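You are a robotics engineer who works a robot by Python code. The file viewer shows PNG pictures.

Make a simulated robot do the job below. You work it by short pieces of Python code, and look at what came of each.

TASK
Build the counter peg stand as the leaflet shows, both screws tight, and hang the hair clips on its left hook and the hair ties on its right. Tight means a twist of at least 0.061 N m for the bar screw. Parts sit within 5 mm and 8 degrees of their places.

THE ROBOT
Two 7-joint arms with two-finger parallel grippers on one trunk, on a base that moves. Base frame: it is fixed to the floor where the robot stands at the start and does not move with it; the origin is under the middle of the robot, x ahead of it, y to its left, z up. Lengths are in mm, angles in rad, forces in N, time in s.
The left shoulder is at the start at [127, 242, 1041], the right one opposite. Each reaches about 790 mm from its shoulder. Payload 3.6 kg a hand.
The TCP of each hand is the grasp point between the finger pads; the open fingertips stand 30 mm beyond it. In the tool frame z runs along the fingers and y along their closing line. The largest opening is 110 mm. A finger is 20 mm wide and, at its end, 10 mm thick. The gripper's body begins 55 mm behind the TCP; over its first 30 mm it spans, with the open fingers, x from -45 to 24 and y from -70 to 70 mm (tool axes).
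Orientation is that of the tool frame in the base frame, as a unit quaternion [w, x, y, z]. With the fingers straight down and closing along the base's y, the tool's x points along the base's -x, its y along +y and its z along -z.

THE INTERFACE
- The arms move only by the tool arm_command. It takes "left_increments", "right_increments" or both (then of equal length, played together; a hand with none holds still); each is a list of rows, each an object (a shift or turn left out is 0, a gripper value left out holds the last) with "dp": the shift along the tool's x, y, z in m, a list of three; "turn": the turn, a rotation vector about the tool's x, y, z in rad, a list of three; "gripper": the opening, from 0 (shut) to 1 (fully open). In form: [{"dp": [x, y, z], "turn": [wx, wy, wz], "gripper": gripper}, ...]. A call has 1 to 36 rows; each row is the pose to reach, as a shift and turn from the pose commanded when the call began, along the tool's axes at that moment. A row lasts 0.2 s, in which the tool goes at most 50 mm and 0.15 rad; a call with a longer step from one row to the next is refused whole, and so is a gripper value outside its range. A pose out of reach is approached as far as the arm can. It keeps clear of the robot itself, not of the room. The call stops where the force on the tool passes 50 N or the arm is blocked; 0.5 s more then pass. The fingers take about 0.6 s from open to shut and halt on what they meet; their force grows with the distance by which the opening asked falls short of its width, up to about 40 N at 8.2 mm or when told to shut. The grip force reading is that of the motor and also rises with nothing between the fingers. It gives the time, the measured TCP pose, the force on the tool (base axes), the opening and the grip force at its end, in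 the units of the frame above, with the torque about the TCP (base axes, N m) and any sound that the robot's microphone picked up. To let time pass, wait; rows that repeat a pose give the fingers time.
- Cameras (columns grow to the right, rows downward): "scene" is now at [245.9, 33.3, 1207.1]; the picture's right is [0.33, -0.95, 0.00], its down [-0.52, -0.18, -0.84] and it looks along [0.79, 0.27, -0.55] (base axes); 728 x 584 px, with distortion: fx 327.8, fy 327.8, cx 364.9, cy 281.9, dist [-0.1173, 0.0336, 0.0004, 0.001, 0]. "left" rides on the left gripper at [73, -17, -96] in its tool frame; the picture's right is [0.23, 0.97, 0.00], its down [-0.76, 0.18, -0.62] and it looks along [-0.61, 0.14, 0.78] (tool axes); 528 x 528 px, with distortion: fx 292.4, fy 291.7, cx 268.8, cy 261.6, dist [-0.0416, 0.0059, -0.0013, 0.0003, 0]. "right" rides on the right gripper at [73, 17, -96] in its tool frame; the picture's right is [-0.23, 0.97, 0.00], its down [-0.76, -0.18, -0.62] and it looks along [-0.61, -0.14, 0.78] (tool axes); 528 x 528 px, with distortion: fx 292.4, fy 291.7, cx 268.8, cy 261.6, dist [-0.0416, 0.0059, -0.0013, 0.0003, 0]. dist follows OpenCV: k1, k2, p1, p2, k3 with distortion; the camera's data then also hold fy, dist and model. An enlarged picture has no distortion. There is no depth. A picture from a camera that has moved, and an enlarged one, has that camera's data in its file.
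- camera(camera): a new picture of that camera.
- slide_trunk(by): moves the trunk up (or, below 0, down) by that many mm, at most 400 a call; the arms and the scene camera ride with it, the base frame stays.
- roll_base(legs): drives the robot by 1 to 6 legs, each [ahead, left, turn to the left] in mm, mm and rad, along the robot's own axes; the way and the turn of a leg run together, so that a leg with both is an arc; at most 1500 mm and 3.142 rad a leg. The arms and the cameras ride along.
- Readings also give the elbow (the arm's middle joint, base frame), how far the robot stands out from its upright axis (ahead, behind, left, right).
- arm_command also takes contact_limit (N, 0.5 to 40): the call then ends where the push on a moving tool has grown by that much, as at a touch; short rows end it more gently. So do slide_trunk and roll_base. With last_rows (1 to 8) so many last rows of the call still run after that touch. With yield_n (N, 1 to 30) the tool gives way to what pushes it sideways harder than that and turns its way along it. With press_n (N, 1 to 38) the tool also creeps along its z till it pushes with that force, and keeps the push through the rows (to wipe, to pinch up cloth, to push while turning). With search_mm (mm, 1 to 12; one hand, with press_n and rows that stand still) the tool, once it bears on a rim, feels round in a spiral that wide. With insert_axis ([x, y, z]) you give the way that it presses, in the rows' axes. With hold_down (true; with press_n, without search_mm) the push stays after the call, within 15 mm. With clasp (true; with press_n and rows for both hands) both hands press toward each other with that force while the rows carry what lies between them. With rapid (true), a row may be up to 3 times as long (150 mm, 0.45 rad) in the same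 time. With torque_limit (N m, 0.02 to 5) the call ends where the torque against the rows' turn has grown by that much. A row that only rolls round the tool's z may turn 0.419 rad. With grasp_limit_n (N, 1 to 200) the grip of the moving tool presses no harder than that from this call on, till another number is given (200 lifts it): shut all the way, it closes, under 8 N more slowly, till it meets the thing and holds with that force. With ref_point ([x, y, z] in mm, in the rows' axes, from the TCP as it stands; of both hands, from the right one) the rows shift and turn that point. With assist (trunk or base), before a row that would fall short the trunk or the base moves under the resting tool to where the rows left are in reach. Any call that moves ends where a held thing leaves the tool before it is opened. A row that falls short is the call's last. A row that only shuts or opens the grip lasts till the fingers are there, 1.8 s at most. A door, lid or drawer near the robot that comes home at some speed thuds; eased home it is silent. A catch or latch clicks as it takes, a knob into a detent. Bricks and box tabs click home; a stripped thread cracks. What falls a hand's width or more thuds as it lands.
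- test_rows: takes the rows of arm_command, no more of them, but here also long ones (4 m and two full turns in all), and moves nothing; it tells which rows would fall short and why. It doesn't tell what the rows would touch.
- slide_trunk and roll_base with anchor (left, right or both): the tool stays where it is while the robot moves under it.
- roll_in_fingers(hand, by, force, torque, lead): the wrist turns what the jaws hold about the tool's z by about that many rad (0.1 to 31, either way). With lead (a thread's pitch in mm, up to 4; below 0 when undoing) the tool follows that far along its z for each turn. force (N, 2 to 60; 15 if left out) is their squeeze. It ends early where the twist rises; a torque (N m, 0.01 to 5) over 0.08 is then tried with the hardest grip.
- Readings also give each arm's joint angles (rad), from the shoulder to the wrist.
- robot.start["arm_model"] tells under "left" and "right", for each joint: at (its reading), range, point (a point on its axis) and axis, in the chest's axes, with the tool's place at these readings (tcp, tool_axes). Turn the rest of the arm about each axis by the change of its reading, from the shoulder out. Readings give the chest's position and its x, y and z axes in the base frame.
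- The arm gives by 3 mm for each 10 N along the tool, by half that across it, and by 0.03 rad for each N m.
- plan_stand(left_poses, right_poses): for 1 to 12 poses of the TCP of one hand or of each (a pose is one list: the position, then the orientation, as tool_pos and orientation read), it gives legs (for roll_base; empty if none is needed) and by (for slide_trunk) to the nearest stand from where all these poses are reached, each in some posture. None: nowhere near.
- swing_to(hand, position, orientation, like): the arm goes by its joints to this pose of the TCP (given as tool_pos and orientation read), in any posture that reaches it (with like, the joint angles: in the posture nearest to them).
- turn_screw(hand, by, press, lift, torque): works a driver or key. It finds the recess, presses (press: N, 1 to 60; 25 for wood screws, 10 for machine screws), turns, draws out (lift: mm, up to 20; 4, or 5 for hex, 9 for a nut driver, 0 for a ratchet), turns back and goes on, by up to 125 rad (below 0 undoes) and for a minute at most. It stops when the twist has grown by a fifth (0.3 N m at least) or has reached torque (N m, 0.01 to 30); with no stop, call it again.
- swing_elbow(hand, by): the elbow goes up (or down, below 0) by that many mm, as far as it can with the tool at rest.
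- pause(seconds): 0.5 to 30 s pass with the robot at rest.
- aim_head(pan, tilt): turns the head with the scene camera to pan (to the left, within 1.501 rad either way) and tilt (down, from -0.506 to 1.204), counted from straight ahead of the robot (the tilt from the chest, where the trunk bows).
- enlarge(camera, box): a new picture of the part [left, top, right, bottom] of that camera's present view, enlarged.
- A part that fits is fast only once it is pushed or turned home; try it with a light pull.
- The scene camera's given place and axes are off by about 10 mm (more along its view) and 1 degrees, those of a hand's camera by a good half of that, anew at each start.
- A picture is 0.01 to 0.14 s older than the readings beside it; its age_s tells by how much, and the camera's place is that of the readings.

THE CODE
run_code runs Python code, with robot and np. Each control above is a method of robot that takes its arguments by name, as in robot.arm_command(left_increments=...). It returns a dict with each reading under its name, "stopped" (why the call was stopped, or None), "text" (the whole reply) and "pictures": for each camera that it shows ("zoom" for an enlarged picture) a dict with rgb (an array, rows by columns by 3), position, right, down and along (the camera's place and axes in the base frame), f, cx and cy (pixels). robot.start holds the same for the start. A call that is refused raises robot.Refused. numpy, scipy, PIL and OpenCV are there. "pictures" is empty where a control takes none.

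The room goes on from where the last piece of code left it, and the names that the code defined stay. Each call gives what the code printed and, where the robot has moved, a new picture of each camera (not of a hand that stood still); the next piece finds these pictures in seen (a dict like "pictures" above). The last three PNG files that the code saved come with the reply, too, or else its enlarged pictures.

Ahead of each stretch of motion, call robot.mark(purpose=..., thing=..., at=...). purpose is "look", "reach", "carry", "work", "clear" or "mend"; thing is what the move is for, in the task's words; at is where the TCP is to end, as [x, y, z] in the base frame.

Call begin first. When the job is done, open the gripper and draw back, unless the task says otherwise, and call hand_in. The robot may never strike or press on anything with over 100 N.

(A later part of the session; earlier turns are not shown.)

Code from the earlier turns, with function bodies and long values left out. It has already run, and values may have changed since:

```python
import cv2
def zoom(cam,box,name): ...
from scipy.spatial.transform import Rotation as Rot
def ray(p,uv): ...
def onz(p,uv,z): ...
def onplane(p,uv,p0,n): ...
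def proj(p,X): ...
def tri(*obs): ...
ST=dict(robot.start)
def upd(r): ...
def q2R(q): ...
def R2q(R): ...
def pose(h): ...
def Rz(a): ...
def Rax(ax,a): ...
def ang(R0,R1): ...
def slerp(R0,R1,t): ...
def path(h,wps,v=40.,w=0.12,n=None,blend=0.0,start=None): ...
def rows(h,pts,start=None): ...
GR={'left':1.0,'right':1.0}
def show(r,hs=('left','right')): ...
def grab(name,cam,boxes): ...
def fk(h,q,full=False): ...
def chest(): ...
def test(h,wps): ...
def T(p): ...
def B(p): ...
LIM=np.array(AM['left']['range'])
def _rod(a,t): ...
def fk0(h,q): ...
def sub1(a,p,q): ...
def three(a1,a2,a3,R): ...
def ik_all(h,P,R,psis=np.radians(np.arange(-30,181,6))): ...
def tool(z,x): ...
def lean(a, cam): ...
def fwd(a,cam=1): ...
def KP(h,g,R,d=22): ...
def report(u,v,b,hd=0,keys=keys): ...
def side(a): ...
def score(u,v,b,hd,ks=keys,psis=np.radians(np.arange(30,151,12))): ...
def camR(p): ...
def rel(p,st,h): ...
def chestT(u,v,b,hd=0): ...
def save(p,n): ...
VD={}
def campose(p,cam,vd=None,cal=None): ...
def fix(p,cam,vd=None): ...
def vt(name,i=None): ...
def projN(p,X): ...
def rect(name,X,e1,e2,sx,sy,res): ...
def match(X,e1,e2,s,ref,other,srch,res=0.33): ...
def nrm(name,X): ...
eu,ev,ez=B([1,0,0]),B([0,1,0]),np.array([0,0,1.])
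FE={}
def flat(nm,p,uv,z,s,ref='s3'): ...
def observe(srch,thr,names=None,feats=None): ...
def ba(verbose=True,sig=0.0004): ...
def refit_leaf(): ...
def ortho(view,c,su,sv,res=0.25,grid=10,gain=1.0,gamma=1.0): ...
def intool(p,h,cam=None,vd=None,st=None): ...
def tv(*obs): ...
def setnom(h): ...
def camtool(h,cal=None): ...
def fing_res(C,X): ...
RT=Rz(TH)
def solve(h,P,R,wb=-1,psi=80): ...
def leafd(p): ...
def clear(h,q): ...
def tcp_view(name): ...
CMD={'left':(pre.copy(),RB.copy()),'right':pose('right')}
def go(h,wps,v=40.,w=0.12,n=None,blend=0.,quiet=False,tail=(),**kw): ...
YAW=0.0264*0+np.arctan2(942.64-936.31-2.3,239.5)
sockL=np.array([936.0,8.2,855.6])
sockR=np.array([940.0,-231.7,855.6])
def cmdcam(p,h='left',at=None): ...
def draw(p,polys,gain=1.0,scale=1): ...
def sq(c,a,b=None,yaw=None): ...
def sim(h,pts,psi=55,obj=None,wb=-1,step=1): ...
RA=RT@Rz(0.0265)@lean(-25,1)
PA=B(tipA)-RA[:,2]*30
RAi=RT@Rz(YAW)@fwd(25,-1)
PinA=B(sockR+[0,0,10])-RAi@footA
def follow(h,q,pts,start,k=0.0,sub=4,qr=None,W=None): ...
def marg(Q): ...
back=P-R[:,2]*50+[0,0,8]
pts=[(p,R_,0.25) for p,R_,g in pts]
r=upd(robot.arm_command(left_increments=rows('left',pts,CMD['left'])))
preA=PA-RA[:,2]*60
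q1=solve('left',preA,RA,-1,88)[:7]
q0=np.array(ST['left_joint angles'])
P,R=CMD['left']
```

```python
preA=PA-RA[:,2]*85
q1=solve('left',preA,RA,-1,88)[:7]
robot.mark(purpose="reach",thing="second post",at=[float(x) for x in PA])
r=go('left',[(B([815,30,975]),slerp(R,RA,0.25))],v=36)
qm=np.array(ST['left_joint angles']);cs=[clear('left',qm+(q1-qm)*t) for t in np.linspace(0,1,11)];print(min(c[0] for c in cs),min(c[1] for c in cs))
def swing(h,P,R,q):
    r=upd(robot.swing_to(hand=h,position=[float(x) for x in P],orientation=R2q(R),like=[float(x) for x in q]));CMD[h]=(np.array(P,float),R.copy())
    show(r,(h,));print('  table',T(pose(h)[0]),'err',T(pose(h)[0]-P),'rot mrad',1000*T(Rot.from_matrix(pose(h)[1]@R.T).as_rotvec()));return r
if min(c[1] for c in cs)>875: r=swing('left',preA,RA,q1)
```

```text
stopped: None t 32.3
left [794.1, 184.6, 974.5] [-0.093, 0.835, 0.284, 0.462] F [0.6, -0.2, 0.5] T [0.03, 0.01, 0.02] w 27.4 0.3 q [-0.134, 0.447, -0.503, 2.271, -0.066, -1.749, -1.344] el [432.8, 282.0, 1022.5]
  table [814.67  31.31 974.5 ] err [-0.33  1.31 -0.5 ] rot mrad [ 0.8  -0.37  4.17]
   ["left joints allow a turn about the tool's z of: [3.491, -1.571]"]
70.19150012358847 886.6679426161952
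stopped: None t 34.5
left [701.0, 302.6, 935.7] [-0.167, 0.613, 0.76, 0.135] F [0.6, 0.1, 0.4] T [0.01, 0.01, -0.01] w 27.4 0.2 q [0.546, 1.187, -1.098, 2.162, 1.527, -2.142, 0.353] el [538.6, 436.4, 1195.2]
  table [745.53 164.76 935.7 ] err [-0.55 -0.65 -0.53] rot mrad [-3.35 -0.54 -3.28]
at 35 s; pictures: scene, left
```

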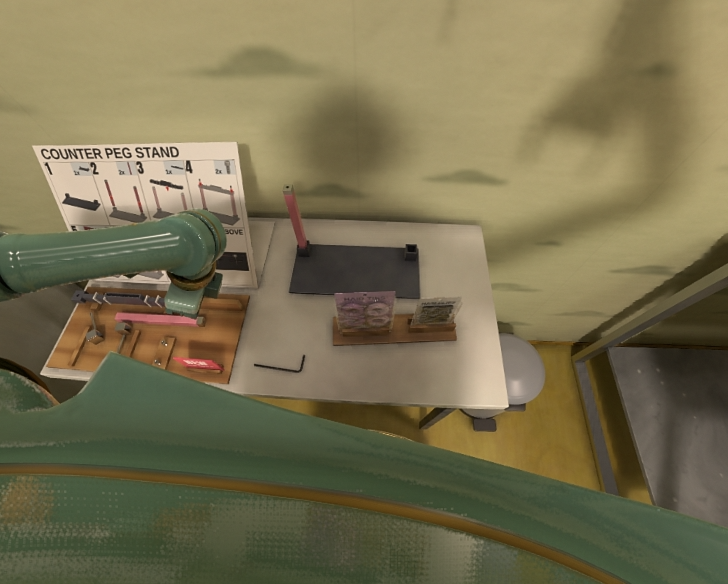

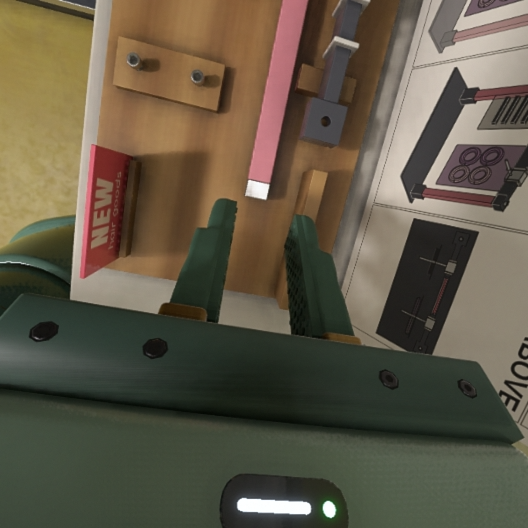

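```python
TL8=grab('l8','left',[[x,y,x+140,y+140] for y in (0,100,200) for x in (65,175,285,388)])
setnom('left')
for k in('key short','key long','key bend'): FE[k]['sig']=0.0015
FE['scr1'].update(X=B([652.3,253.3,844.8]),obs={},ref='l8');FE['scr2'].update(obs={},ref='l8')
FE['scr1']['X']=onz(vt('l8',0),(0,0),0)*0+onz(fix(seen['left'],'left'),(133,61),844.8);FE['scr2']['X']=onz(fix(seen['left'],'left'),(198,77),844.8)
observe(3,0.7,feats=['scr1','scr2'])
observe(5,0.75,names=['l8']);print([k for k,f in FE.items() if 'l8' in f['obs']])
ba()
for k in('sockL','sockR','capA','holeR','holeL','scr1','scr2'): print(k,T(FE[k]['X']),FE[k].get('sd'),list(FE[k]['obs']))
print(T(tcp_view('l8')[0]),T(preA),T(pose('left')[0]),1000*T(Rot.from_matrix(tcp_view('l8')[1]@RA.T).as_rotvec()))
save(np.vstack([ortho(v,[750,260,841.8],35,100,0.2) for v in('l8','l3')]),'a.png')
```

```text
['leaf00', 'leaf10', 'trayFR', 'holeR', 'scr2', 'scr1']
cost 67.8 n 154 median mm 0.09
scene [  0.31   1.39   4.39   9.9  -12.06  -5.23] [1.09 1.12 1.13 1.63 1.71 1.54]
left [ 2.37 -1.16 -3.33  4.24  6.2  -6.25] [0.56 0.51 0.83 1.37 1.6  1.56]
right [-0.04 -3.33  6.78  2.03 -7.12  5.91] [2.16 2.33 1.91 3.25 3.31 2.15]
s1 [ 0.33 -0.51 -0.08 -0.61 -0.42  0.26]
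s2 [ 0.12  0.16 -0.04  0.25 -0.08 -0.17]
l2 [ 0.24 -0.31  0.69 -0.01  0.38  1.11]
r2 [-0.15 -0.1  -0.12  0.09 -0.14  0.02]
s3 [-0.44  0.37  0.15  0.48  0.36 -0.15]
l3 [ 0.12  0.37 -0.14  0.15  1.08 -1.76]
r3 [ 0.15 -0.03  0.21 -0.03 -0.06  0.14]
l0 [-0.31 -0.12 -0.69 -0.14 -0.14 -0.32]
l4 [ 0.38 -0.6   0.06  0.38 -1.33 -0.39]
l5 [ 0.19  0.36  0.05 -0.3   0.17 -0.09]
l8 [-0.08  0.2  -0.22  0.06  0.28  1.36]
bad [('plateFL', 's2', np.float64(1.0)), ('plateFL', 'l4', np.float64(1.1)), ('trayBR', 's1', np.float64(1.8)), ('trayFR', 's2', np.float64(1.3)), ('trayFR', 'l8', np.float64(5.0)), ('sockR', 'r2', np.float64(1.2)), ('key short', 'l4', np.float64(1.7))]
sockL [936.05   8.07 855.01] [0.77 0.77 0.91] ['s3', 's1', 's2', 'l2', 'l3']
sockR [ 942.31 -231.41  854.21] [0.95 0.94 1.02] ['s3', 's2', 'r2', 'l3', 'r3']
capA [745.16 194.14 841.44] [0.59 0.63 0.81] ['s3', 's1', 'l3', 'l4']
holeR [777.05 245.51 859.69] [0.63 0.64 0.82] ['s3', 's1', 's2', 'l2', 'l4', 'l8']
holeL [772.57 485.91 859.96] [0.82 0.84 1.01] ['s3', 's1', 's2', 'l2', 'l3']
scr1 [650.74 252.47 844.78] [0.61 0.65 0.84] ['l8', 'l4']
scr2 [691.63 253.47 844.8 ] [0.72 0.88 1.03] ['l8']
[746.69 164.33 936.01] [746.09 165.42 936.23] [745.53 164.76 935.7 ] [-4.41 -0.52 -3.87]
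at 35 s; pictures: a.png
```

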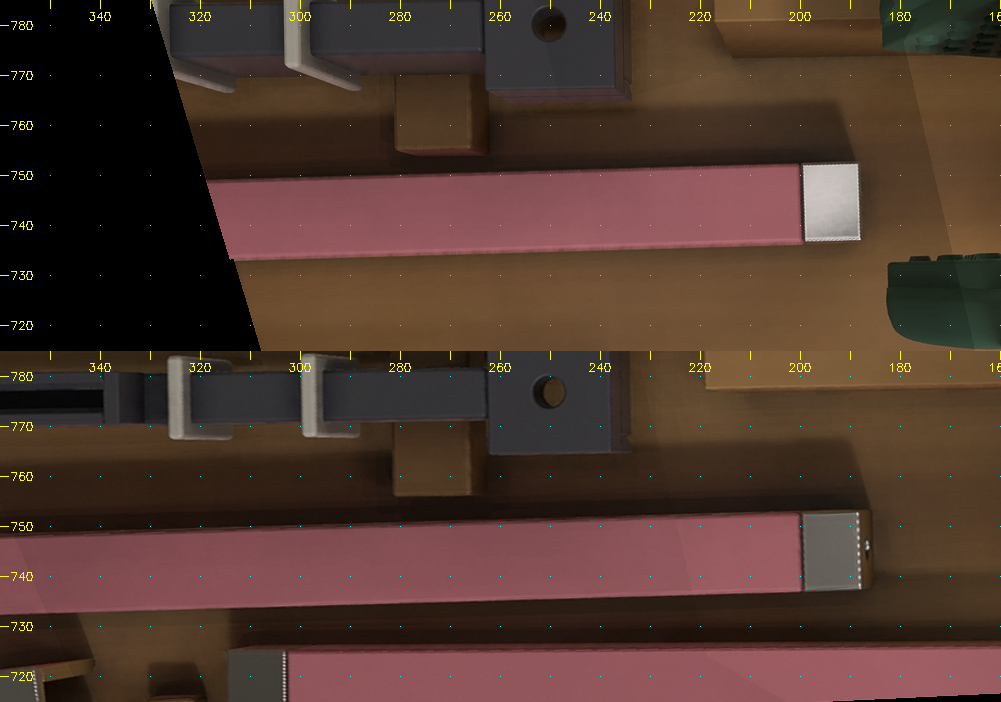

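```python
FE['trayFR']['obs'].pop('l8',None)
RA=RT@Rz(0.029)@lean(-25,1)
tipA=np.array([744.0,214.5,832.0]);PA=B(tipA)-RA[:,2]*30
r=go('left',[(PA-RA[:,2]*35,RA,0.215),(PA,RA,0.215)],v=16,tail=(0.0,0.0))
TL9=grab('l9','left',[[170,130,370,330],[170,0,370,200],[330,0,528,198],[0,0,200,200]])
print(T(tcp_view('l9')[0]),1000*T(Rot.from_matrix(tcp_view('l9')[1]@RA.T).as_rotvec()))
save(ortho('l9',[750,240,841.8],35,70,0.15),'a.png')
```

```text
stopped: None t 37.1
left [694.0, 338.3, 859.8] [-0.168, 0.611, 0.762, 0.135] F [1.7, 1.1, 1.6] T [0.01, -0.03, 0.02] w 15.5 39.6 q [0.41, 1.152, -1.117, 1.934, 1.23, -1.81, 0.11] el [529.9, 432.9, 1176.2]
  table [745.4  201.14 859.8 ] err [ 1.03 -0.68  0.61] rot mrad [-1.96 -0.5  -0.02]
   ["left joints allow a turn about the tool's z of: [3.142, -2.967]"]
[746.24 202.06 859.19] [-2.51  1.18 -0.52]
at 37 s; pictures: scene, left, a.png
```

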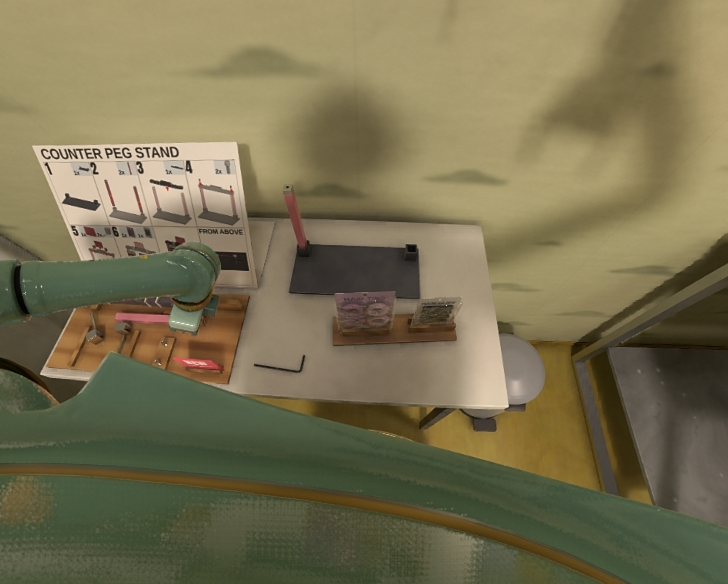

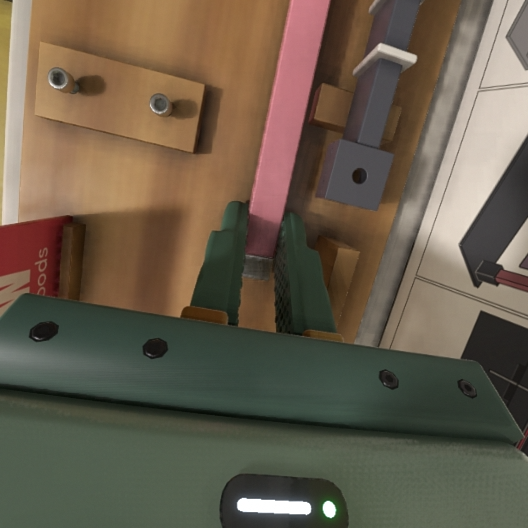

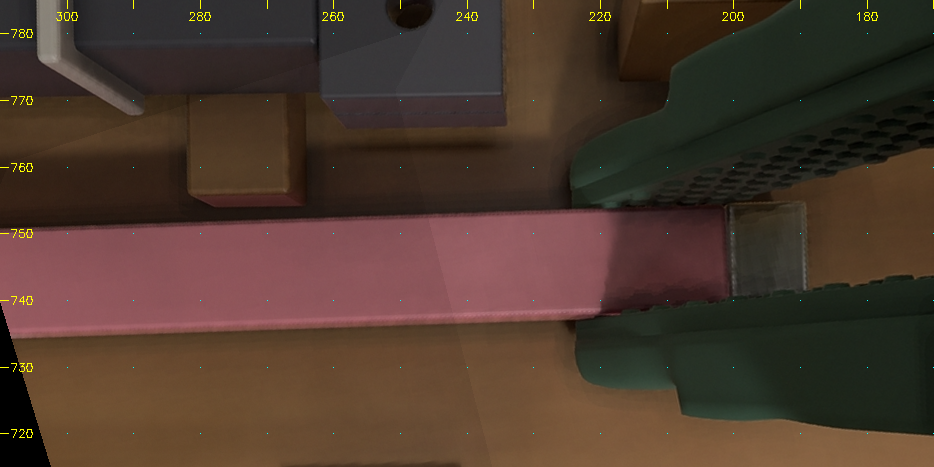

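```python
Pt,Rt=tcp_view('l9');Ract=slerp(Rt,pose('left')[1],0.5)
footA=Ract.T@(B([746.6-200*0.029,389.1,833.7-0.3])-Pt);print(footA);footA[1]=0
axA=Ract.T@B([0.029,-1,0]);axA[1]=0;axA/=np.linalg.norm(axA);print(axA)
def upright(R0,ax):
    a=R0@ax;c=np.cross(a,[0,0,1.]);return Rot.from_rotvec(c).as_matrix()@R0
RAi=upright(RT@Rz(YAW)@fwd(25,-1),axA)
PinA=B(sockR+[0,0,10])-RAi@footA
wpsA2=[(PA+[0,0,45],RA),(B([825,0,1025]),slerp(RA,RAi,0.38)),(B([888,-140,1058]),slerp(RA,RAi,0.9)),(PinA+B([-5,8,15]),RAi),(PinA,RAi)]
pts2=path('left',wpsA2,32,0.12,None,1.2,start=(PA,RA));Q=follow('left',ST['left_joint angles'],pts2,(PA,RA));print(marg(Q),Q[-1])
def seg_d(a,b,c,d):
    s=np.linspace(0,1,30)[:,None];X=a+(b-a)*s;Y=c+(d-c)*s;return np.linalg.norm(X[:,None]-Y[None],axis=2).min()
for (p,R,g),q in zip(pts2,Q):
    f=T(p+R@footA);c=T(p+R@(footA+axA*200));cam=T(p+R@np.array([73,-17,-100.]))
    print(T(p).round(0),'foot',f.round(0),'post1 %d'%seg_d(f,c,sockL,sockL+[0,0,171]),'ties %d'%seg_d(f,c,np.array([765,-98,965.]),np.array([778,-200,965.])),'cam',cam.round(0),np.round(clear('left',q)[:2]))
print(robot.test_rows(left_increments=rows('left',pts2+[(PinA-[0,0,40],RAi,None)],CMD['left']))['text'])
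def tv(*obs):
    X,e=tri(*[(vt(v,i) if isinstance(v,str) else v,uv) for v,i,uv in obs]);return T(X),e
save(np.hstack([vt('s3',8)['rgb'],vt('s2',6)['rgb']]),'a.png')
```

```text
[158.91  -0.05 102.1 ]
[-0.91  0.   -0.42]
(np.float64(0.24), 'row', 11, 'j', 4) [ 0.74  0.14 -1.16  1.72  0.21 -1.94  1.92]
[744. 202. 874.] foot [739. 389. 849.] post1 263 ties 310 cam [727. 225. 996.] [ 68. 841.]
[748. 193. 899.] foot [742. 380. 874.] post1 254 ties 293 cam [ 730.  216. 1021.] [ 77. 866.]
[755. 176. 919.] foot [741. 360. 883.] post1 235 ties 269 cam [ 728.  205. 1038.] [ 85. 885.]
[764. 151. 934.] foot [742. 333. 887.] post1 210 ties 240 cam [ 730.  185. 1050.] [ 89. 900.]
[774. 127. 949.] foot [745. 304. 890.] post1 185 ties 212 cam [ 731.  164. 1060.] [ 92. 915.]
[784. 102. 964.] foot [749. 273. 893.] post1 161 ties 186 cam [ 732.  143. 1070.] [ 95. 930.]
[794.  77. 979.] foot [754. 242. 897.] post1 139 ties 162 cam [ 734.  121. 1079.] [ 94. 944.]
[804.  52. 994.] foot [760. 210. 900.] post1 121 ties 142 cam [ 736.   98. 1088.] [ 98. 959.]
[ 814.   27. 1008.] foot [767. 178. 904.] post1 106 ties 128 cam [ 738.   74. 1096.] [107. 974.]
[ 823.    6. 1020.] foot [774. 147. 905.] post1 97 ties 121 cam [ 739.   52. 1100.] [117. 986.]
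[ 831.  -13. 1028.] foot [781. 117. 900.] post1 93 ties 119 cam [ 739.   33. 1099.] [127. 994.]
[ 838.  -28. 1032.] foot [789.  90. 893.] post1 92 ties 117 cam [ 738.   16. 1094.] [136. 998.]
[ 844.  -43. 1035.] foot [798.  63. 886.] post1 92 ties 113 cam [ 738.   -2. 1087.] [ 145. 1002.]
[ 851.  -58. 1039.] foot [809.  35. 880.] post1 94 ties 108 cam [ 739.  -21. 1081.] [ 155. 1006.]
[ 858.  -72. 1042.] foot [821.   7. 875.] post1 96 ties 104 cam [ 741.  -41. 1075.] [ 163. 1010.]
[ 864.  -87. 1046.] foot [834. -21. 871.] post1 99 ties 104 cam [ 744.  -62. 1068.] [ 171. 1015.]
[ 871. -102. 1049.] foot [849. -49. 869.] post1 103 ties 108 cam [ 748.  -83. 1062.] [ 180. 1019.]
[ 878. -117. 1053.] foot [865. -77. 868.] post1 110 ties 116 cam [ 753. -106. 1056.] [ 189. 1021.]
[ 884. -133. 1056.] foot [ 882. -106.  869.] post1 126 ties 126 cam [ 759. -131. 1051.] [ 200. 1016.]
[ 891. -155. 1059.] foot [ 898. -138.  872.] post1 150 ties 134 cam [ 767. -160. 1047.] [ 210. 1012.]
[ 899. -182. 1063.] foot [ 913. -172.  875.] post1 181 ties 142 cam [ 775. -193. 1045.] [ 206. 1010.]
[ 906. -210. 1063.] foot [ 929. -207.  876.] post1 215 ties 152 cam [ 784. -226. 1041.] [ 205. 1006.]
[ 911. -227. 1061.] foot [ 937. -227.  874.] post1 235 ties 161 cam [ 790. -246. 1037.] [ 207. 1002.]
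[ 914. -232. 1053.] foot [ 940. -232.  866.] post1 239 ties 165 cam [ 793. -251. 1029.] [208. 994.]
every row is in reach
at 37 s; pictures: scene, a.png
```

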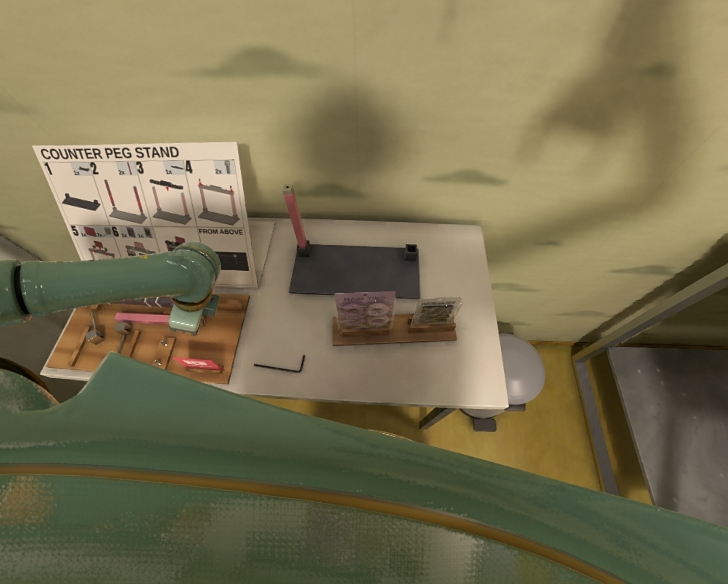

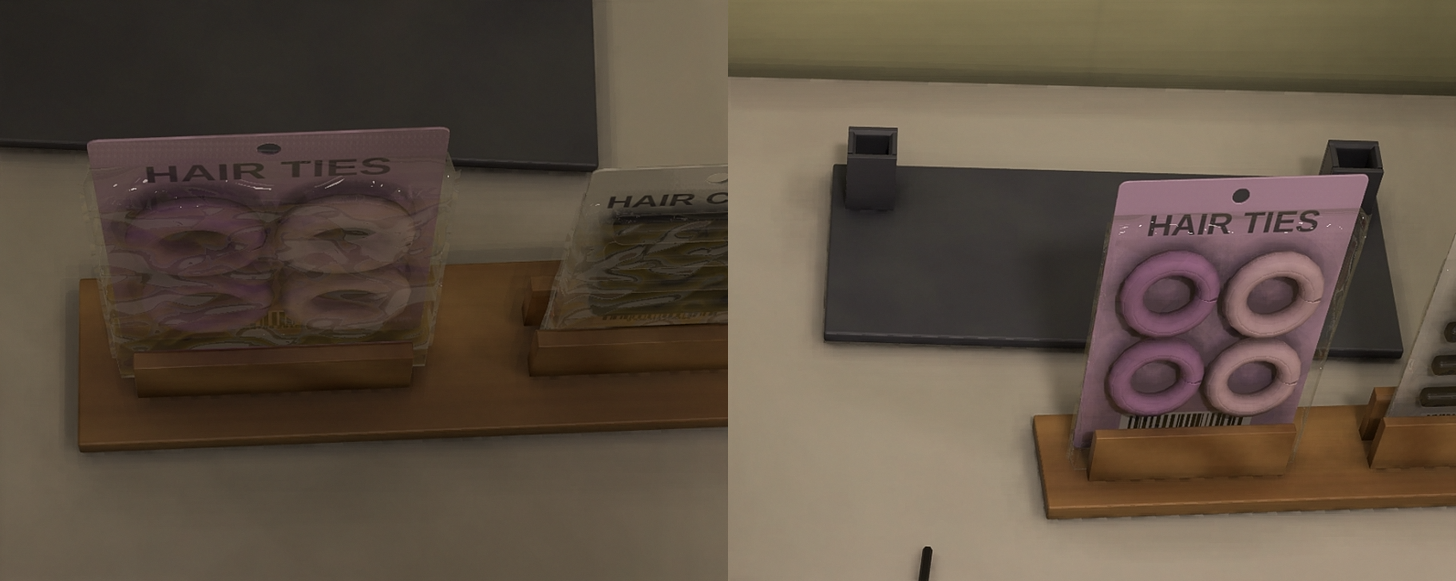

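```python
tTR=tv(('s3',8,(448,128)),('s2',6,(639,175)));tTL=tv(('s3',8,(88,141)),('s2',6,(391,182)));tH=tv(('s3',8,(268,149)),('s2',6,(513,196)));print(tTR,tTL,tH)
assert tTR[0][2]<975 and tTR[0][1]>-210
robot.mark(purpose="carry",thing="second post to the right socket",at=[float(x) for x in PinA-[0,0,39]])
r=go('left',wpsA2,v=32,w=0.12,blend=1.2)
TL10=grab('l10','left',[[170,130,370,330],[170,0,370,200]])
r=robot.camera(camera='right');Rn=r['pictures']['right'];save(Rn,'c.png')
z=zoom('right',[400,100,490,190],'a.png')
polys=[(sq(sockR,24.5),(0,255,0)),(sq(sockR+[0,0,10],16),(255,255,0))]
save(draw(fix(z,'right'),polys,1.5),'a.png')
z=zoom('scene',[370,170,460,270],'b.png');save(draw(fix(z,'scene',VD['s3']),polys+[(sq(sockR+[0,0,210],16),(255,255,0))],1.5),'b.png')
```

```text
(array([ 769.83, -191.96,  965.46]), [0.24, 0.24]) (array([759.36, -93.39, 965.5 ]), [0.31, 0.31]) (array([ 763.65, -142.96,  958.41]), [0.11, 0.11])
stopped: None t 42.4
left [942.7, -55.0, 1053.3] [0.534, -0.084, 0.839, 0.055] F [0.0, -0.1, -1.1] T [0.01, 0.02, 0.01] w 15.5 39.8 q [0.742, 0.141, -1.159, 1.726, 0.213, -1.948, 1.913] el [671.3, 173.1, 1077.5]
  table [ 915.35 -232.05 1053.3 ] err [1.13 0.09 0.58] rot mrad [ 2.54  2.85 -5.61]
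   ["left joints allow a turn about the tool's z of: [6.109, -1.571]"]
at 42 s; pictures: scene, left, c.png, a.png, b.png
```

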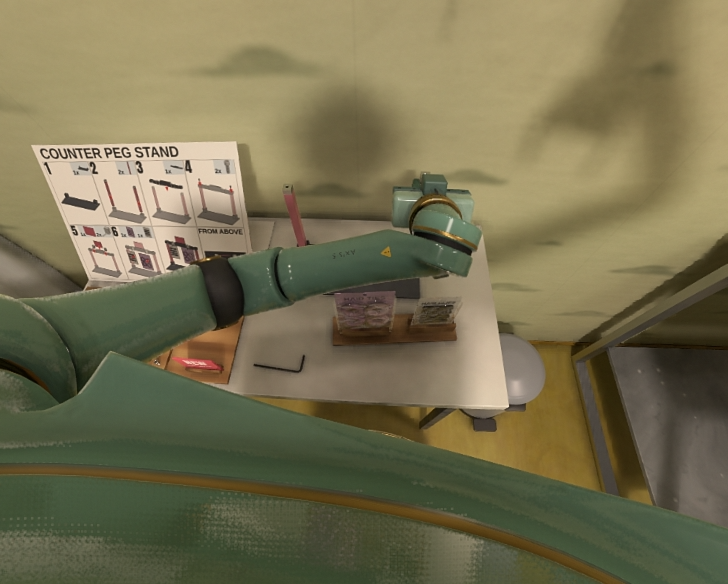

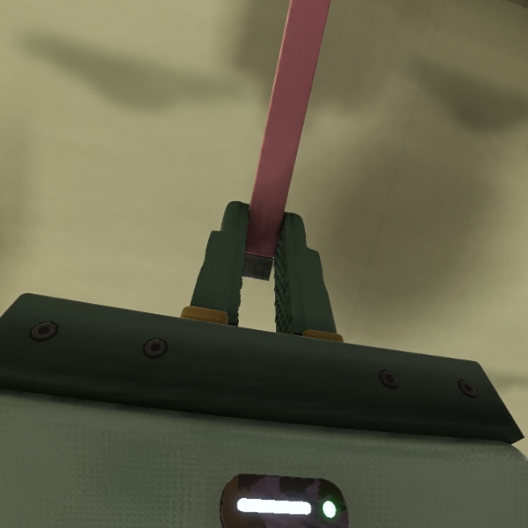

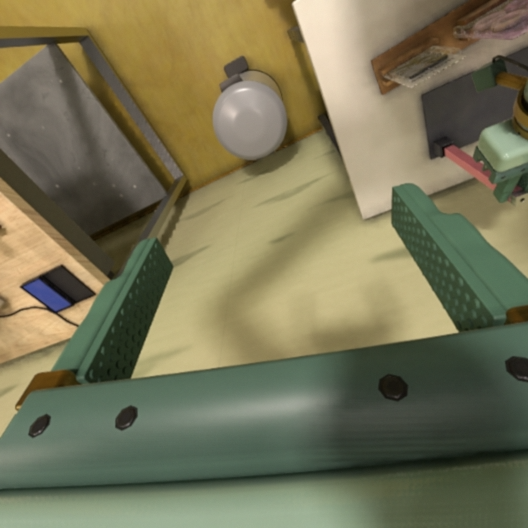

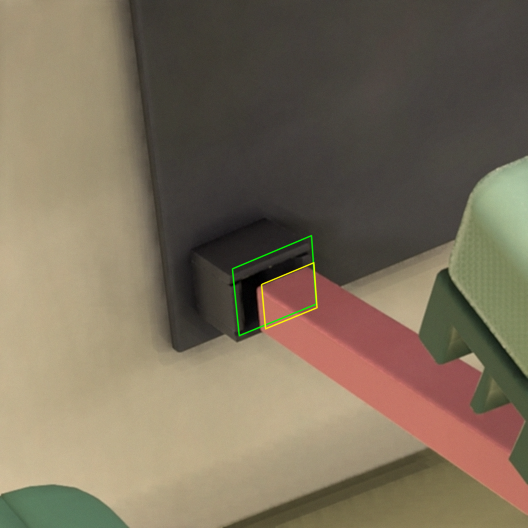

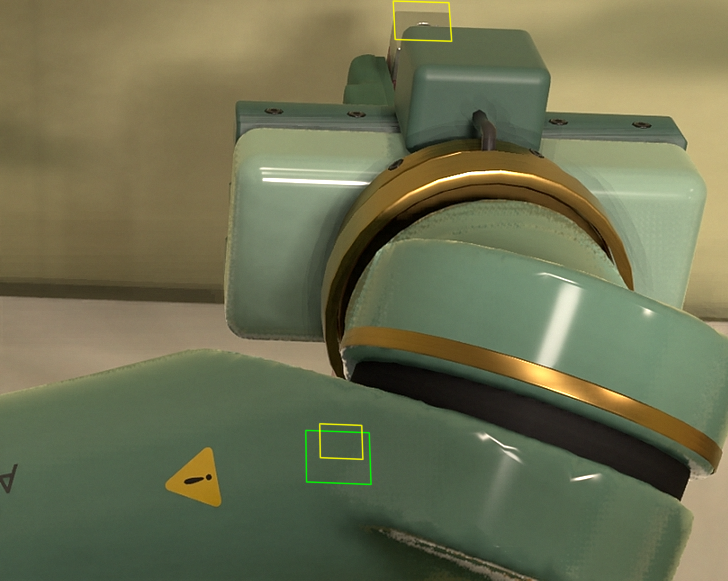

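```python
robot.mark(purpose="work",thing="push the post into the right socket",at=[float(x) for x in PinA-[0,0,39]])
P1=PinA+B([-0.2,0.3,-5])
r=go('left',[(P1,RAi),(P1-[0,0,40],RAi)],v=5,contact_limit=10)
print(T(pose('left')[0]+pose('left')[1]@footA))
z=zoom('right',[400,100,490,190],'a.png')
```

```text
stopped: stopped in row 12 (left hand): the force on the tool changed by as much as was asked; the commanded pose now lies on the row's line, as far along as the tool got t 45.4
left [943.1, -55.1, 1013.7] [0.538, -0.086, 0.837, 0.055] F [0.9, 1.3, 0.4] T [0.14, -0.18, -0.01] w 15.5 40.0 q [0.737, 0.155, -1.239, 1.637, 0.15, -1.861, 1.988] el [666.3, 176.6, 1073.1]
  table [ 915.72 -232.22 1013.7 ] err [ 1.71 -0.39  5.98] rot mrad [-0.37 -5.82 -2.35]
   ["left joints allow a turn about the tool's z of: [6.109, -1.571]", "stopped in row 12 (left hand): the force on the tool changed by as much as was asked; the commanded pose now lies on the row's line, as far along as the tool got"]
[ 942.6  -231.92  826.74]
at 45 s; pictures: scene, left, a.png
```

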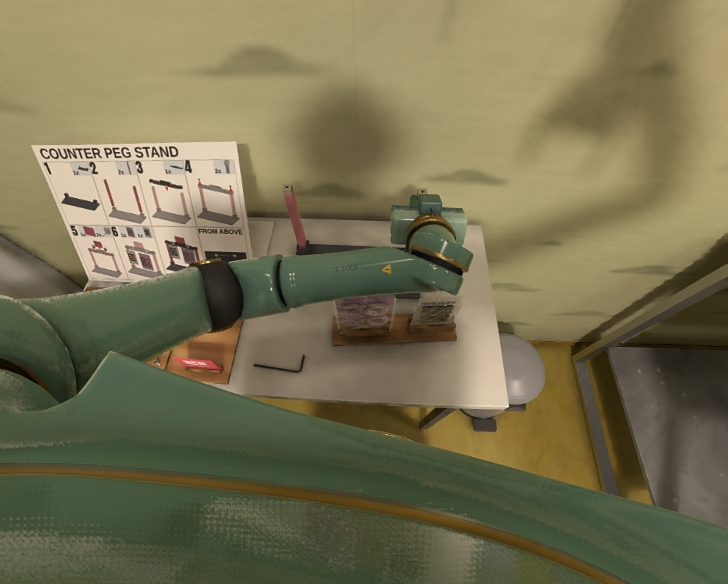

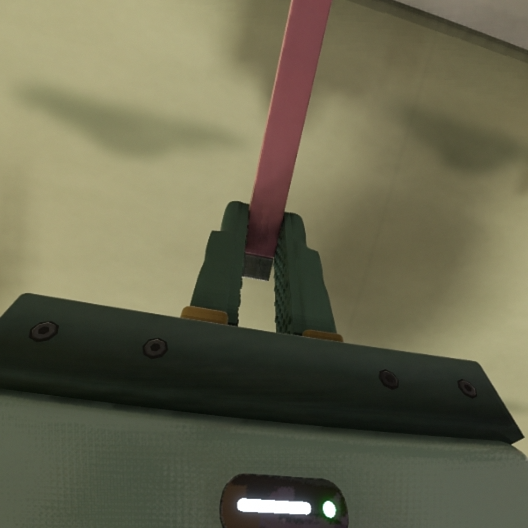

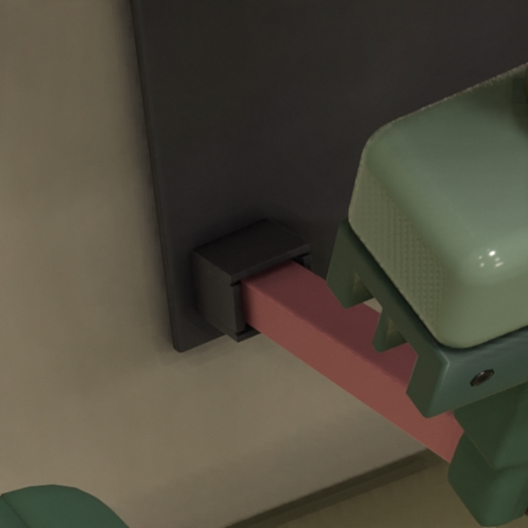

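```python
def elev(view,c,yaw,sv,sz,res=0.25,grid=10,gain=1.0):
    """front view of the vertical plane through table point c"""
    e=B(Rz(yaw)@[0,-1,0]);img,m=rect(view,B(c),e,-ez,sv,sz,res)
    img=np.clip(img*gain,0,255).astype(np.uint8).copy();H,W=img.shape[:2]
    for v in np.arange(np.ceil((c[1]-sv)/grid)*grid,c[1]+sv,grid):
        x=int(round((c[1]+sv-v)/res))
        if round(v/grid)%2==0: cv2.putText(img,'%d'%v,(x-12,12),0,0.38,(255,255,0),1)
        for z_ in np.arange(np.ceil((c[2]-sz)/grid)*grid,c[2]+sz,grid):
            y=int(round((c[2]+sz-z_)/res))
            if y<H and x<W: img[y,x]=(0,255,255)
    for z_ in np.arange(np.ceil((c[2]-sz)/grid)*grid,c[2]+sz,grid):
        y=int(round((c[2]+sz-z_)/res));cv2.line(img,(0,y),(6,y),(255,255,0),1);cv2.putText(img,'%d'%z_,(8,y+4),0,0.38,(255,255,0),1)
    return img
save(np.vstack([elev('s1',[769.8,365.7,852],0.0185,140,28,0.22,gain=2.2),elev('s1',[762.6,365.7,852],0.0185,140,28,0.22,gain=2.2),ortho('l3',[774.8,365.7,858],22,140,0.22,gain=2),ortho('l3',[774.8,365.7,869],22,140,0.22,gain=2)]),'a.png')
RBar=RT@Rz(0.0185)@lean(0,1);PBar=B([774.8,365.7,872])
P,R=pose('left');preBar=PBar+[0,0,75]
wpsB=[(P-R[:,2]*55+[0,0,15],R,0.3),(B([840,-20,1075]),slerp(R,RBar,0.55)),(B([790,250,1010]),RBar),(preBar,RBar)]
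ptsB=path('left',wpsB,40,0.125,None,1.2,start=(P,R));Q=follow('left',ST['left_joint angles'],ptsB+[(PBar,RBar,0)],(P,R));print(len(ptsB),marg(Q));print(Q[::3],Q[-1])
RBarP=RT@Rz(YAW)@lean(0,1);PBarP=B([938,-111.8,1050])
wpsB2=[(PBar+[0,0,60],RBar),(B([810,120,1075]),RBar),(B([900,-75,1095]),RBarP),(PBarP+[0,0,25],RBarP)]
ptsB2=path('left',wpsB2,40,0.125,None,1.2,start=(PBar,RBar));Q2=follow('left',Q[-1],ptsB2,(PBar,RBar));print(len(ptsB2),marg(Q2));print(Q2[::3],Q2[-1])
```

```text
23 (np.float64(0.13), 'row', 9, 'j', 4)
[[ 0.71  0.15 -1.22  1.7   0.16 -1.92  1.98]
 [ 0.65  0.31 -1.14  2.07  0.39 -2.06  1.78]
 [ 0.69  0.63 -1.04  2.3   0.78 -1.96  1.49]
 [ 0.77  0.96 -0.95  2.38  1.17 -1.74  1.09]
 [ 0.71  1.31 -0.88  2.33  1.46 -1.45  0.5 ]
 [ 0.63  1.57 -0.91  2.18  1.71 -1.31 -0.14]
 [ 0.57  1.67 -1.    1.95  1.82 -1.28 -0.66]
 [ 0.51  1.68 -1.14  1.68  1.89 -1.03 -1.07]] [ 0.46  1.49 -1.2   1.46  1.82 -0.9  -1.18]
18 (np.float64(0.37), 'row', 8, 'j', 4)
[[ 0.47  1.54 -1.19  1.51  1.83 -0.92 -1.16]
 [ 0.55  1.66 -1.09  1.83  1.8  -1.14 -0.84]
 [ 0.65  1.56 -0.93  2.07  1.85 -1.52 -0.39]
 [ 0.88  1.27 -0.89  2.14  2.04 -2.01  0.1 ]
 [ 1.12  0.9  -1.04  1.96  2.13 -2.24  0.39]
 [ 1.23  0.56 -1.11  1.62  2.07 -2.29  0.41]] [ 1.22  0.44 -1.08  1.44  1.98 -2.27  0.32]
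at 45 s; pictures: a.png
```

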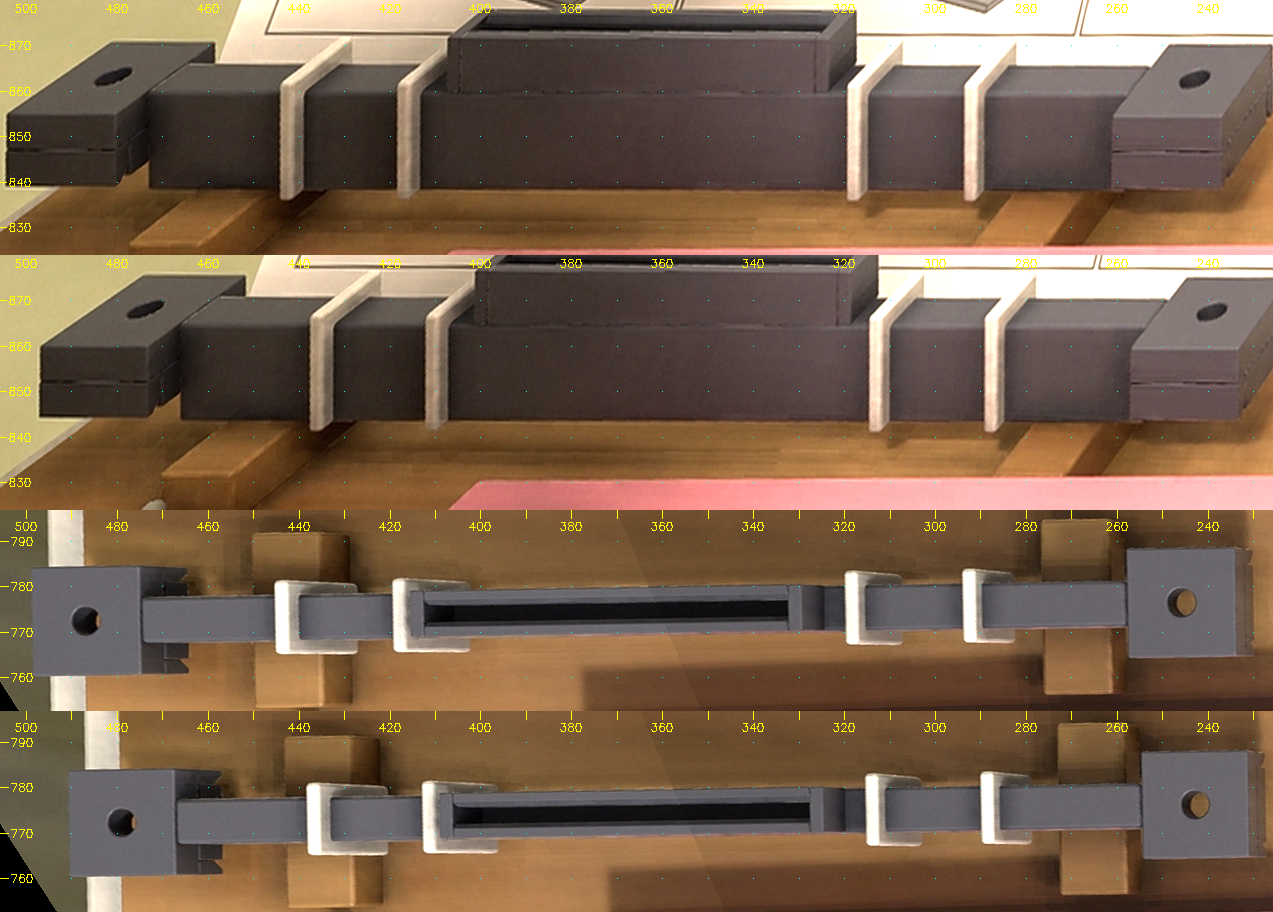

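```python
PBar=B([774.8,365.7,873]);preBar=PBar+[0,0,70]
P,R=CMD['left']
wpsB=[(P-R[:,2]*55+[0,0,15],R,0.3),(B([845,-20,1075]),slerp(R,RBar,0.6),0.3),(B([790,250,1005]),RBar),(preBar,RBar)]
ptsB=[(p,R_,0.3) for p,R_,g in path('left',wpsB,40,0.125,None,1.2,start=(P,R))]
Q=follow('left',ST['left_joint angles'],ptsB,(P,R));print(marg(Q))
cams=[T(p+R_@np.array([73,-17,-100.])) for p,R_,g in ptsB];print([c.round(0) for c in cams[:9]]);cs=[clear('left',q) for q in Q];print(min(c[0] for c in cs))
t=robot.test_rows(left_increments=rows('left',ptsB,CMD['left']))['text'];print(t)
def play(h,pts,**kw):
    r=upd(robot.arm_command(**{h+'_increments':rows(h,pts,CMD[h])},**kw));GR[h]=pts[-1][2]
    CMD[h]=(pts[-1][0].copy(),pts[-1][1].copy()) if (r['stopped'] is None and 'press_n' not in kw and 'yield_n' not in kw) else pose(h)
    show(r,(h,));print('  table',T(pose(h)[0]),'err',T(pose(h)[0]-pts[-1][0]),'rot mrad',1000*T(Rot.from_matrix(pose(h)[1]@pts[-1][1].T).as_rotvec()))
    ex=[l for l in r['text'].split('\n') if not any(l.startswith(k) for k in('clock','left_','right_','trunk travel','robot x','stands out','chest','head pan'))]
    if ex: print('  ',ex)
    return r
if 'every row' in t and min(c[2] for c in cams[2:12])>1005:
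    robot.mark(purpose="clear",thing="second post",at=[float(x) for x in P-R[:,2]*55])
    r=play('left',[(P,R,0.3)])
    robot.mark(purpose="reach",thing="top bar",at=[float(x) for x in PBar])
    r=play('left',ptsB)
```

```text
(np.float64(0.17), 'row', 9, 'j', 4)
[array([ 779., -251., 1001.]), array([ 757., -245., 1018.]), array([ 742., -219., 1034.]), array([ 737., -185., 1044.]), array([ 735., -150., 1055.]), array([ 735., -116., 1066.]), array([ 736.,  -83., 1077.]), array([ 739.,  -50., 1089.]), array([ 743.,  -18., 1101.])]
82.359658902966
every row is in reach
stopped: None t 46.0
left [943.4, -55.3, 1013.4] [0.535, -0.086, 0.839, 0.056] F [0.0, 0.2, 0.7] T [-0.01, 0.01, -0.01] w 33.6 0.1 q [0.737, 0.154, -1.234, 1.637, 0.159, -1.861, 1.983] el [666.3, 176.6, 1073.1]
  table [ 915.98 -232.47 1013.4 ] err [ 0.26 -0.25 -0.3 ] rot mrad [2.31 7.03 1.06]
   ["left joints allow a turn about the tool's z of: [6.109, -1.571]"]
stopped: None t 51.0
left [688.6, 505.1, 943.6] [-0.001, 0.63, 0.777, -0.004] F [-0.8, -0.2, 0.0] T [-0.03, 0.01, -0.02] w 33.6 0.1 q [0.389, 1.677, -1.058, 1.642, 1.911, -0.99, -1.127] el [472.4, 470.6, 1323.2]
  table [771.6  365.96 943.6 ] err [-3.2   0.26  0.6 ] rot mrad [-3.62  7.41 -0.3 ]
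   ["left joints allow a turn about the tool's z of: [1.745, -4.014]"]
at 51 s; pictures: scene, left
```

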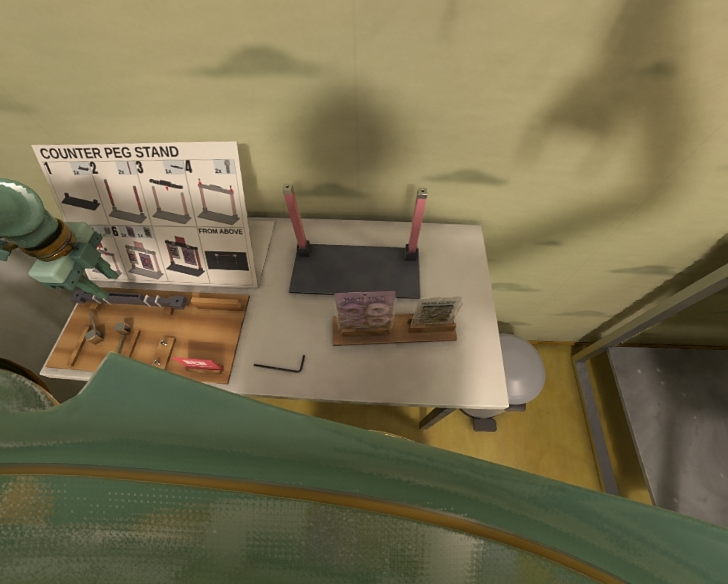

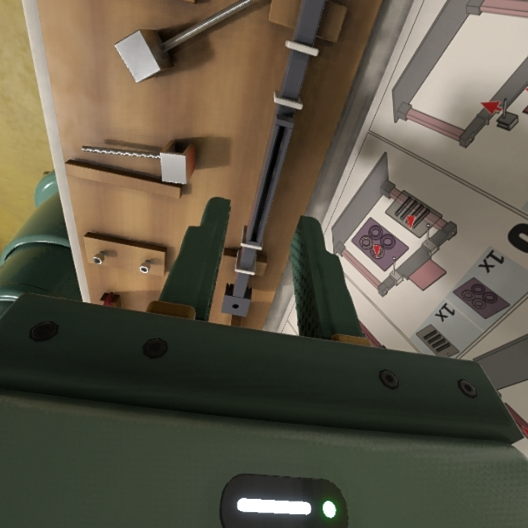

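```python
TL11=grab('l11','left',[[x,y,x+130,y+130] for y in (0,100,200) for x in (70,190,300,398)])
T11=grab('s11','scene',[[255,160,355,260],[370,160,470,265],[270,220,391,317],[330,220,451,317],[135,285,256,382],[135,135,256,232]])
setnom('left')
observe(4,0.8,names=['l11']);observe(2.5,0.9,names=['s11'],feats=[k for k in FE if not k.startswith('sock')])
print([k for k,f in FE.items() if 'l11' in f['obs']],[k for k,f in FE.items() if 's11' in f['obs']])
ba()
Pt,Rt=tcp_view('l11');print(T(Pt),T(pose('left')[0]),1000*T(Rot.from_matrix(Rt@RBar.T).as_rotvec()))
save(np.vstack([ortho('l11',[774.8,365.7,871.5],22,100,0.18,gain=1.5),ortho('l11',[774.8,365.7,859.7],22,100,0.18,gain=1.5)]),'a.png')
save(np.hstack([ortho('s11',c,16,16,0.08,5,gain=1.5) for c in([936,8,1026],[940,-232,1026])]),'b.png')
```

```text
['leaf20', 'leaf21', 'holeR'] ['leaf03', 'leaf04', 'leaf13', 'leaf14', 'plateFL', 'trayBR', 'holeR']
cost 59.7 n 163 median mm 0.09
scene [  0.18   1.57   4.54  10.79 -12.02  -5.35] [1.05 1.05 1.09 1.5  1.61 1.46]
left [ 2.41 -0.94 -3.36  3.87  6.28 -6.77] [0.55 0.49 0.8  1.26 1.48 1.49]
right [ 0.07 -3.16  6.56  1.77 -7.16  6.09] [2.15 2.33 1.9  3.24 3.28 2.12]
s1 [ 0.39 -0.53 -0.23 -0.72 -0.5   0.37]
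s2 [ 0.16  0.26 -0.11  0.09 -0.08 -0.13]
l2 [ 0.26 -0.41  0.67  0.04  0.34  1.55]
r2 [-0.14 -0.13 -0.11  0.15 -0.13 -0.01]
s3 [-0.37  0.32 -0.17  0.34  0.32 -0.1 ]
l3 [ 0.18  0.37 -0.28  0.13  1.1  -1.46]
r3 [ 0.14  0.01  0.2  -0.1  -0.07  0.18]
l0 [-0.34 -0.13 -0.67 -0.09 -0.18 -0.22]
l4 [ 0.46 -0.56 -0.1   0.67 -1.48 -0.39]
l5 [ 0.2   0.35  0.06 -0.29  0.18 -0.09]
l8 [ 0.02  0.03 -0.57  0.18  0.4   1.28]
l11 [ 0.06  0.14  0.6  -0.45  0.25 -0.77]
s11 [-0.18 -0.02  0.53  0.42  0.13 -0.2 ]
bad [('plateFL', 's2', np.float64(1.0)), ('trayBR', 's1', np.float64(1.7)), ('trayFR', 's2', np.float64(1.3)), ('sockR', 'r2', np.float64(1.2)), ('key short', 'l4', np.float64(1.7))]
[772.16 365.82 943.56] [771.6  365.96 943.6 ] [-3.49  7.12  1.94]
at 51 s; pictures: a.png, b.png
```

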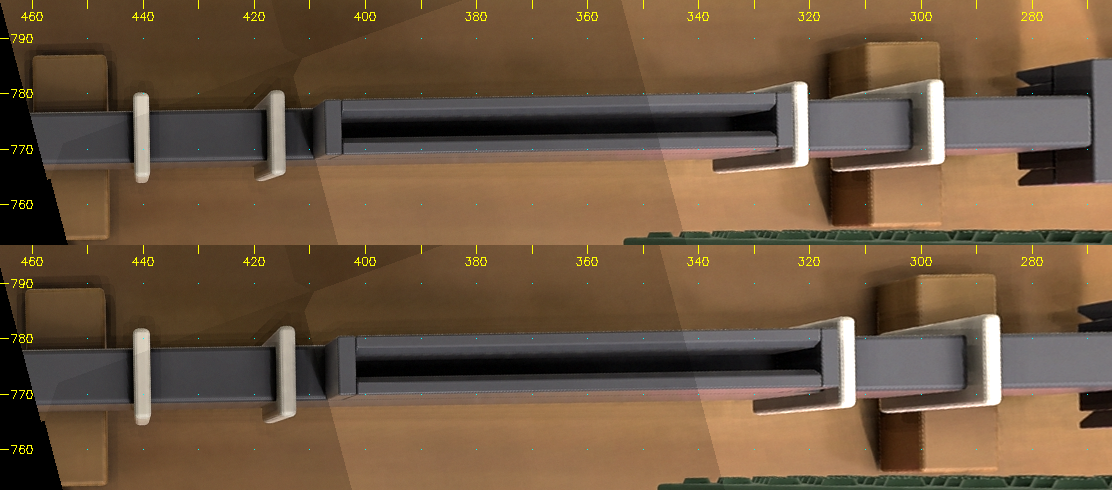

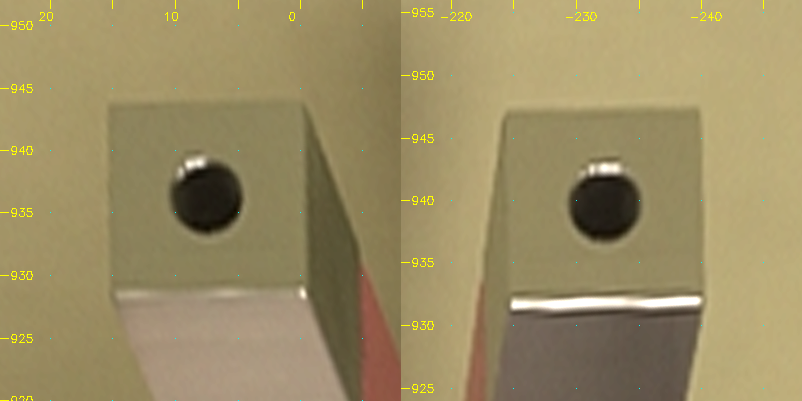

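```python
def sync(h,view=None):
    P,R=pose(h)
    if view: Pt,Rt=tcp_view(view);P=(P+Pt)/2;R=slerp(R,Rt,0.5)
    CMD[h]=(P,R)
sync('left','l11')
PBar=B([774.4,365.4,873])
r=go('left',[(PBar+[0,0,35],RBar,0.22),(PBar,RBar,0.22)],v=16,tail=(0.0,0.0))
TL12=grab('l12','left',[[190,0,390,200],[170,130,370,330],[0,0,200,200],[0,130,200,330],[328,0,528,200],[328,130,528,330]])
print(T(tcp_view('l12')[0]),1000*T(Rot.from_matrix(tcp_view('l12')[1]@RBar.T).as_rotvec()))
save(np.vstack([ortho('l12',[774.8,385,871.5],22,80,0.15,gain=1.5),ortho('l12',[774.8,385,862.5],22,80,0.15,gain=1.5)]),'a.png')
```

```text
stopped: None t 54.2
left [690.7, 505.3, 875.6] [-0.001, 0.629, 0.777, 0.001] F [-0.2, -0.6, 0.1] T [-0.02, 0.01, 0.0] w 9.7 40.4 q [0.346, 1.504, -1.082, 1.484, 1.799, -0.901, -1.159] el [489.8, 469.4, 1272.8]
  table [773.7  365.76 875.6 ] err [-0.7   0.36  2.6 ] rot mrad [ 2.82 -0.24  1.25]
   ["left joints allow a turn about the tool's z of: [1.745, -4.014]"]
[772.88 366.43 875.08] [ 3.79 -1.9   1.03]
at 54 s; pictures: scene, left, a.png
```

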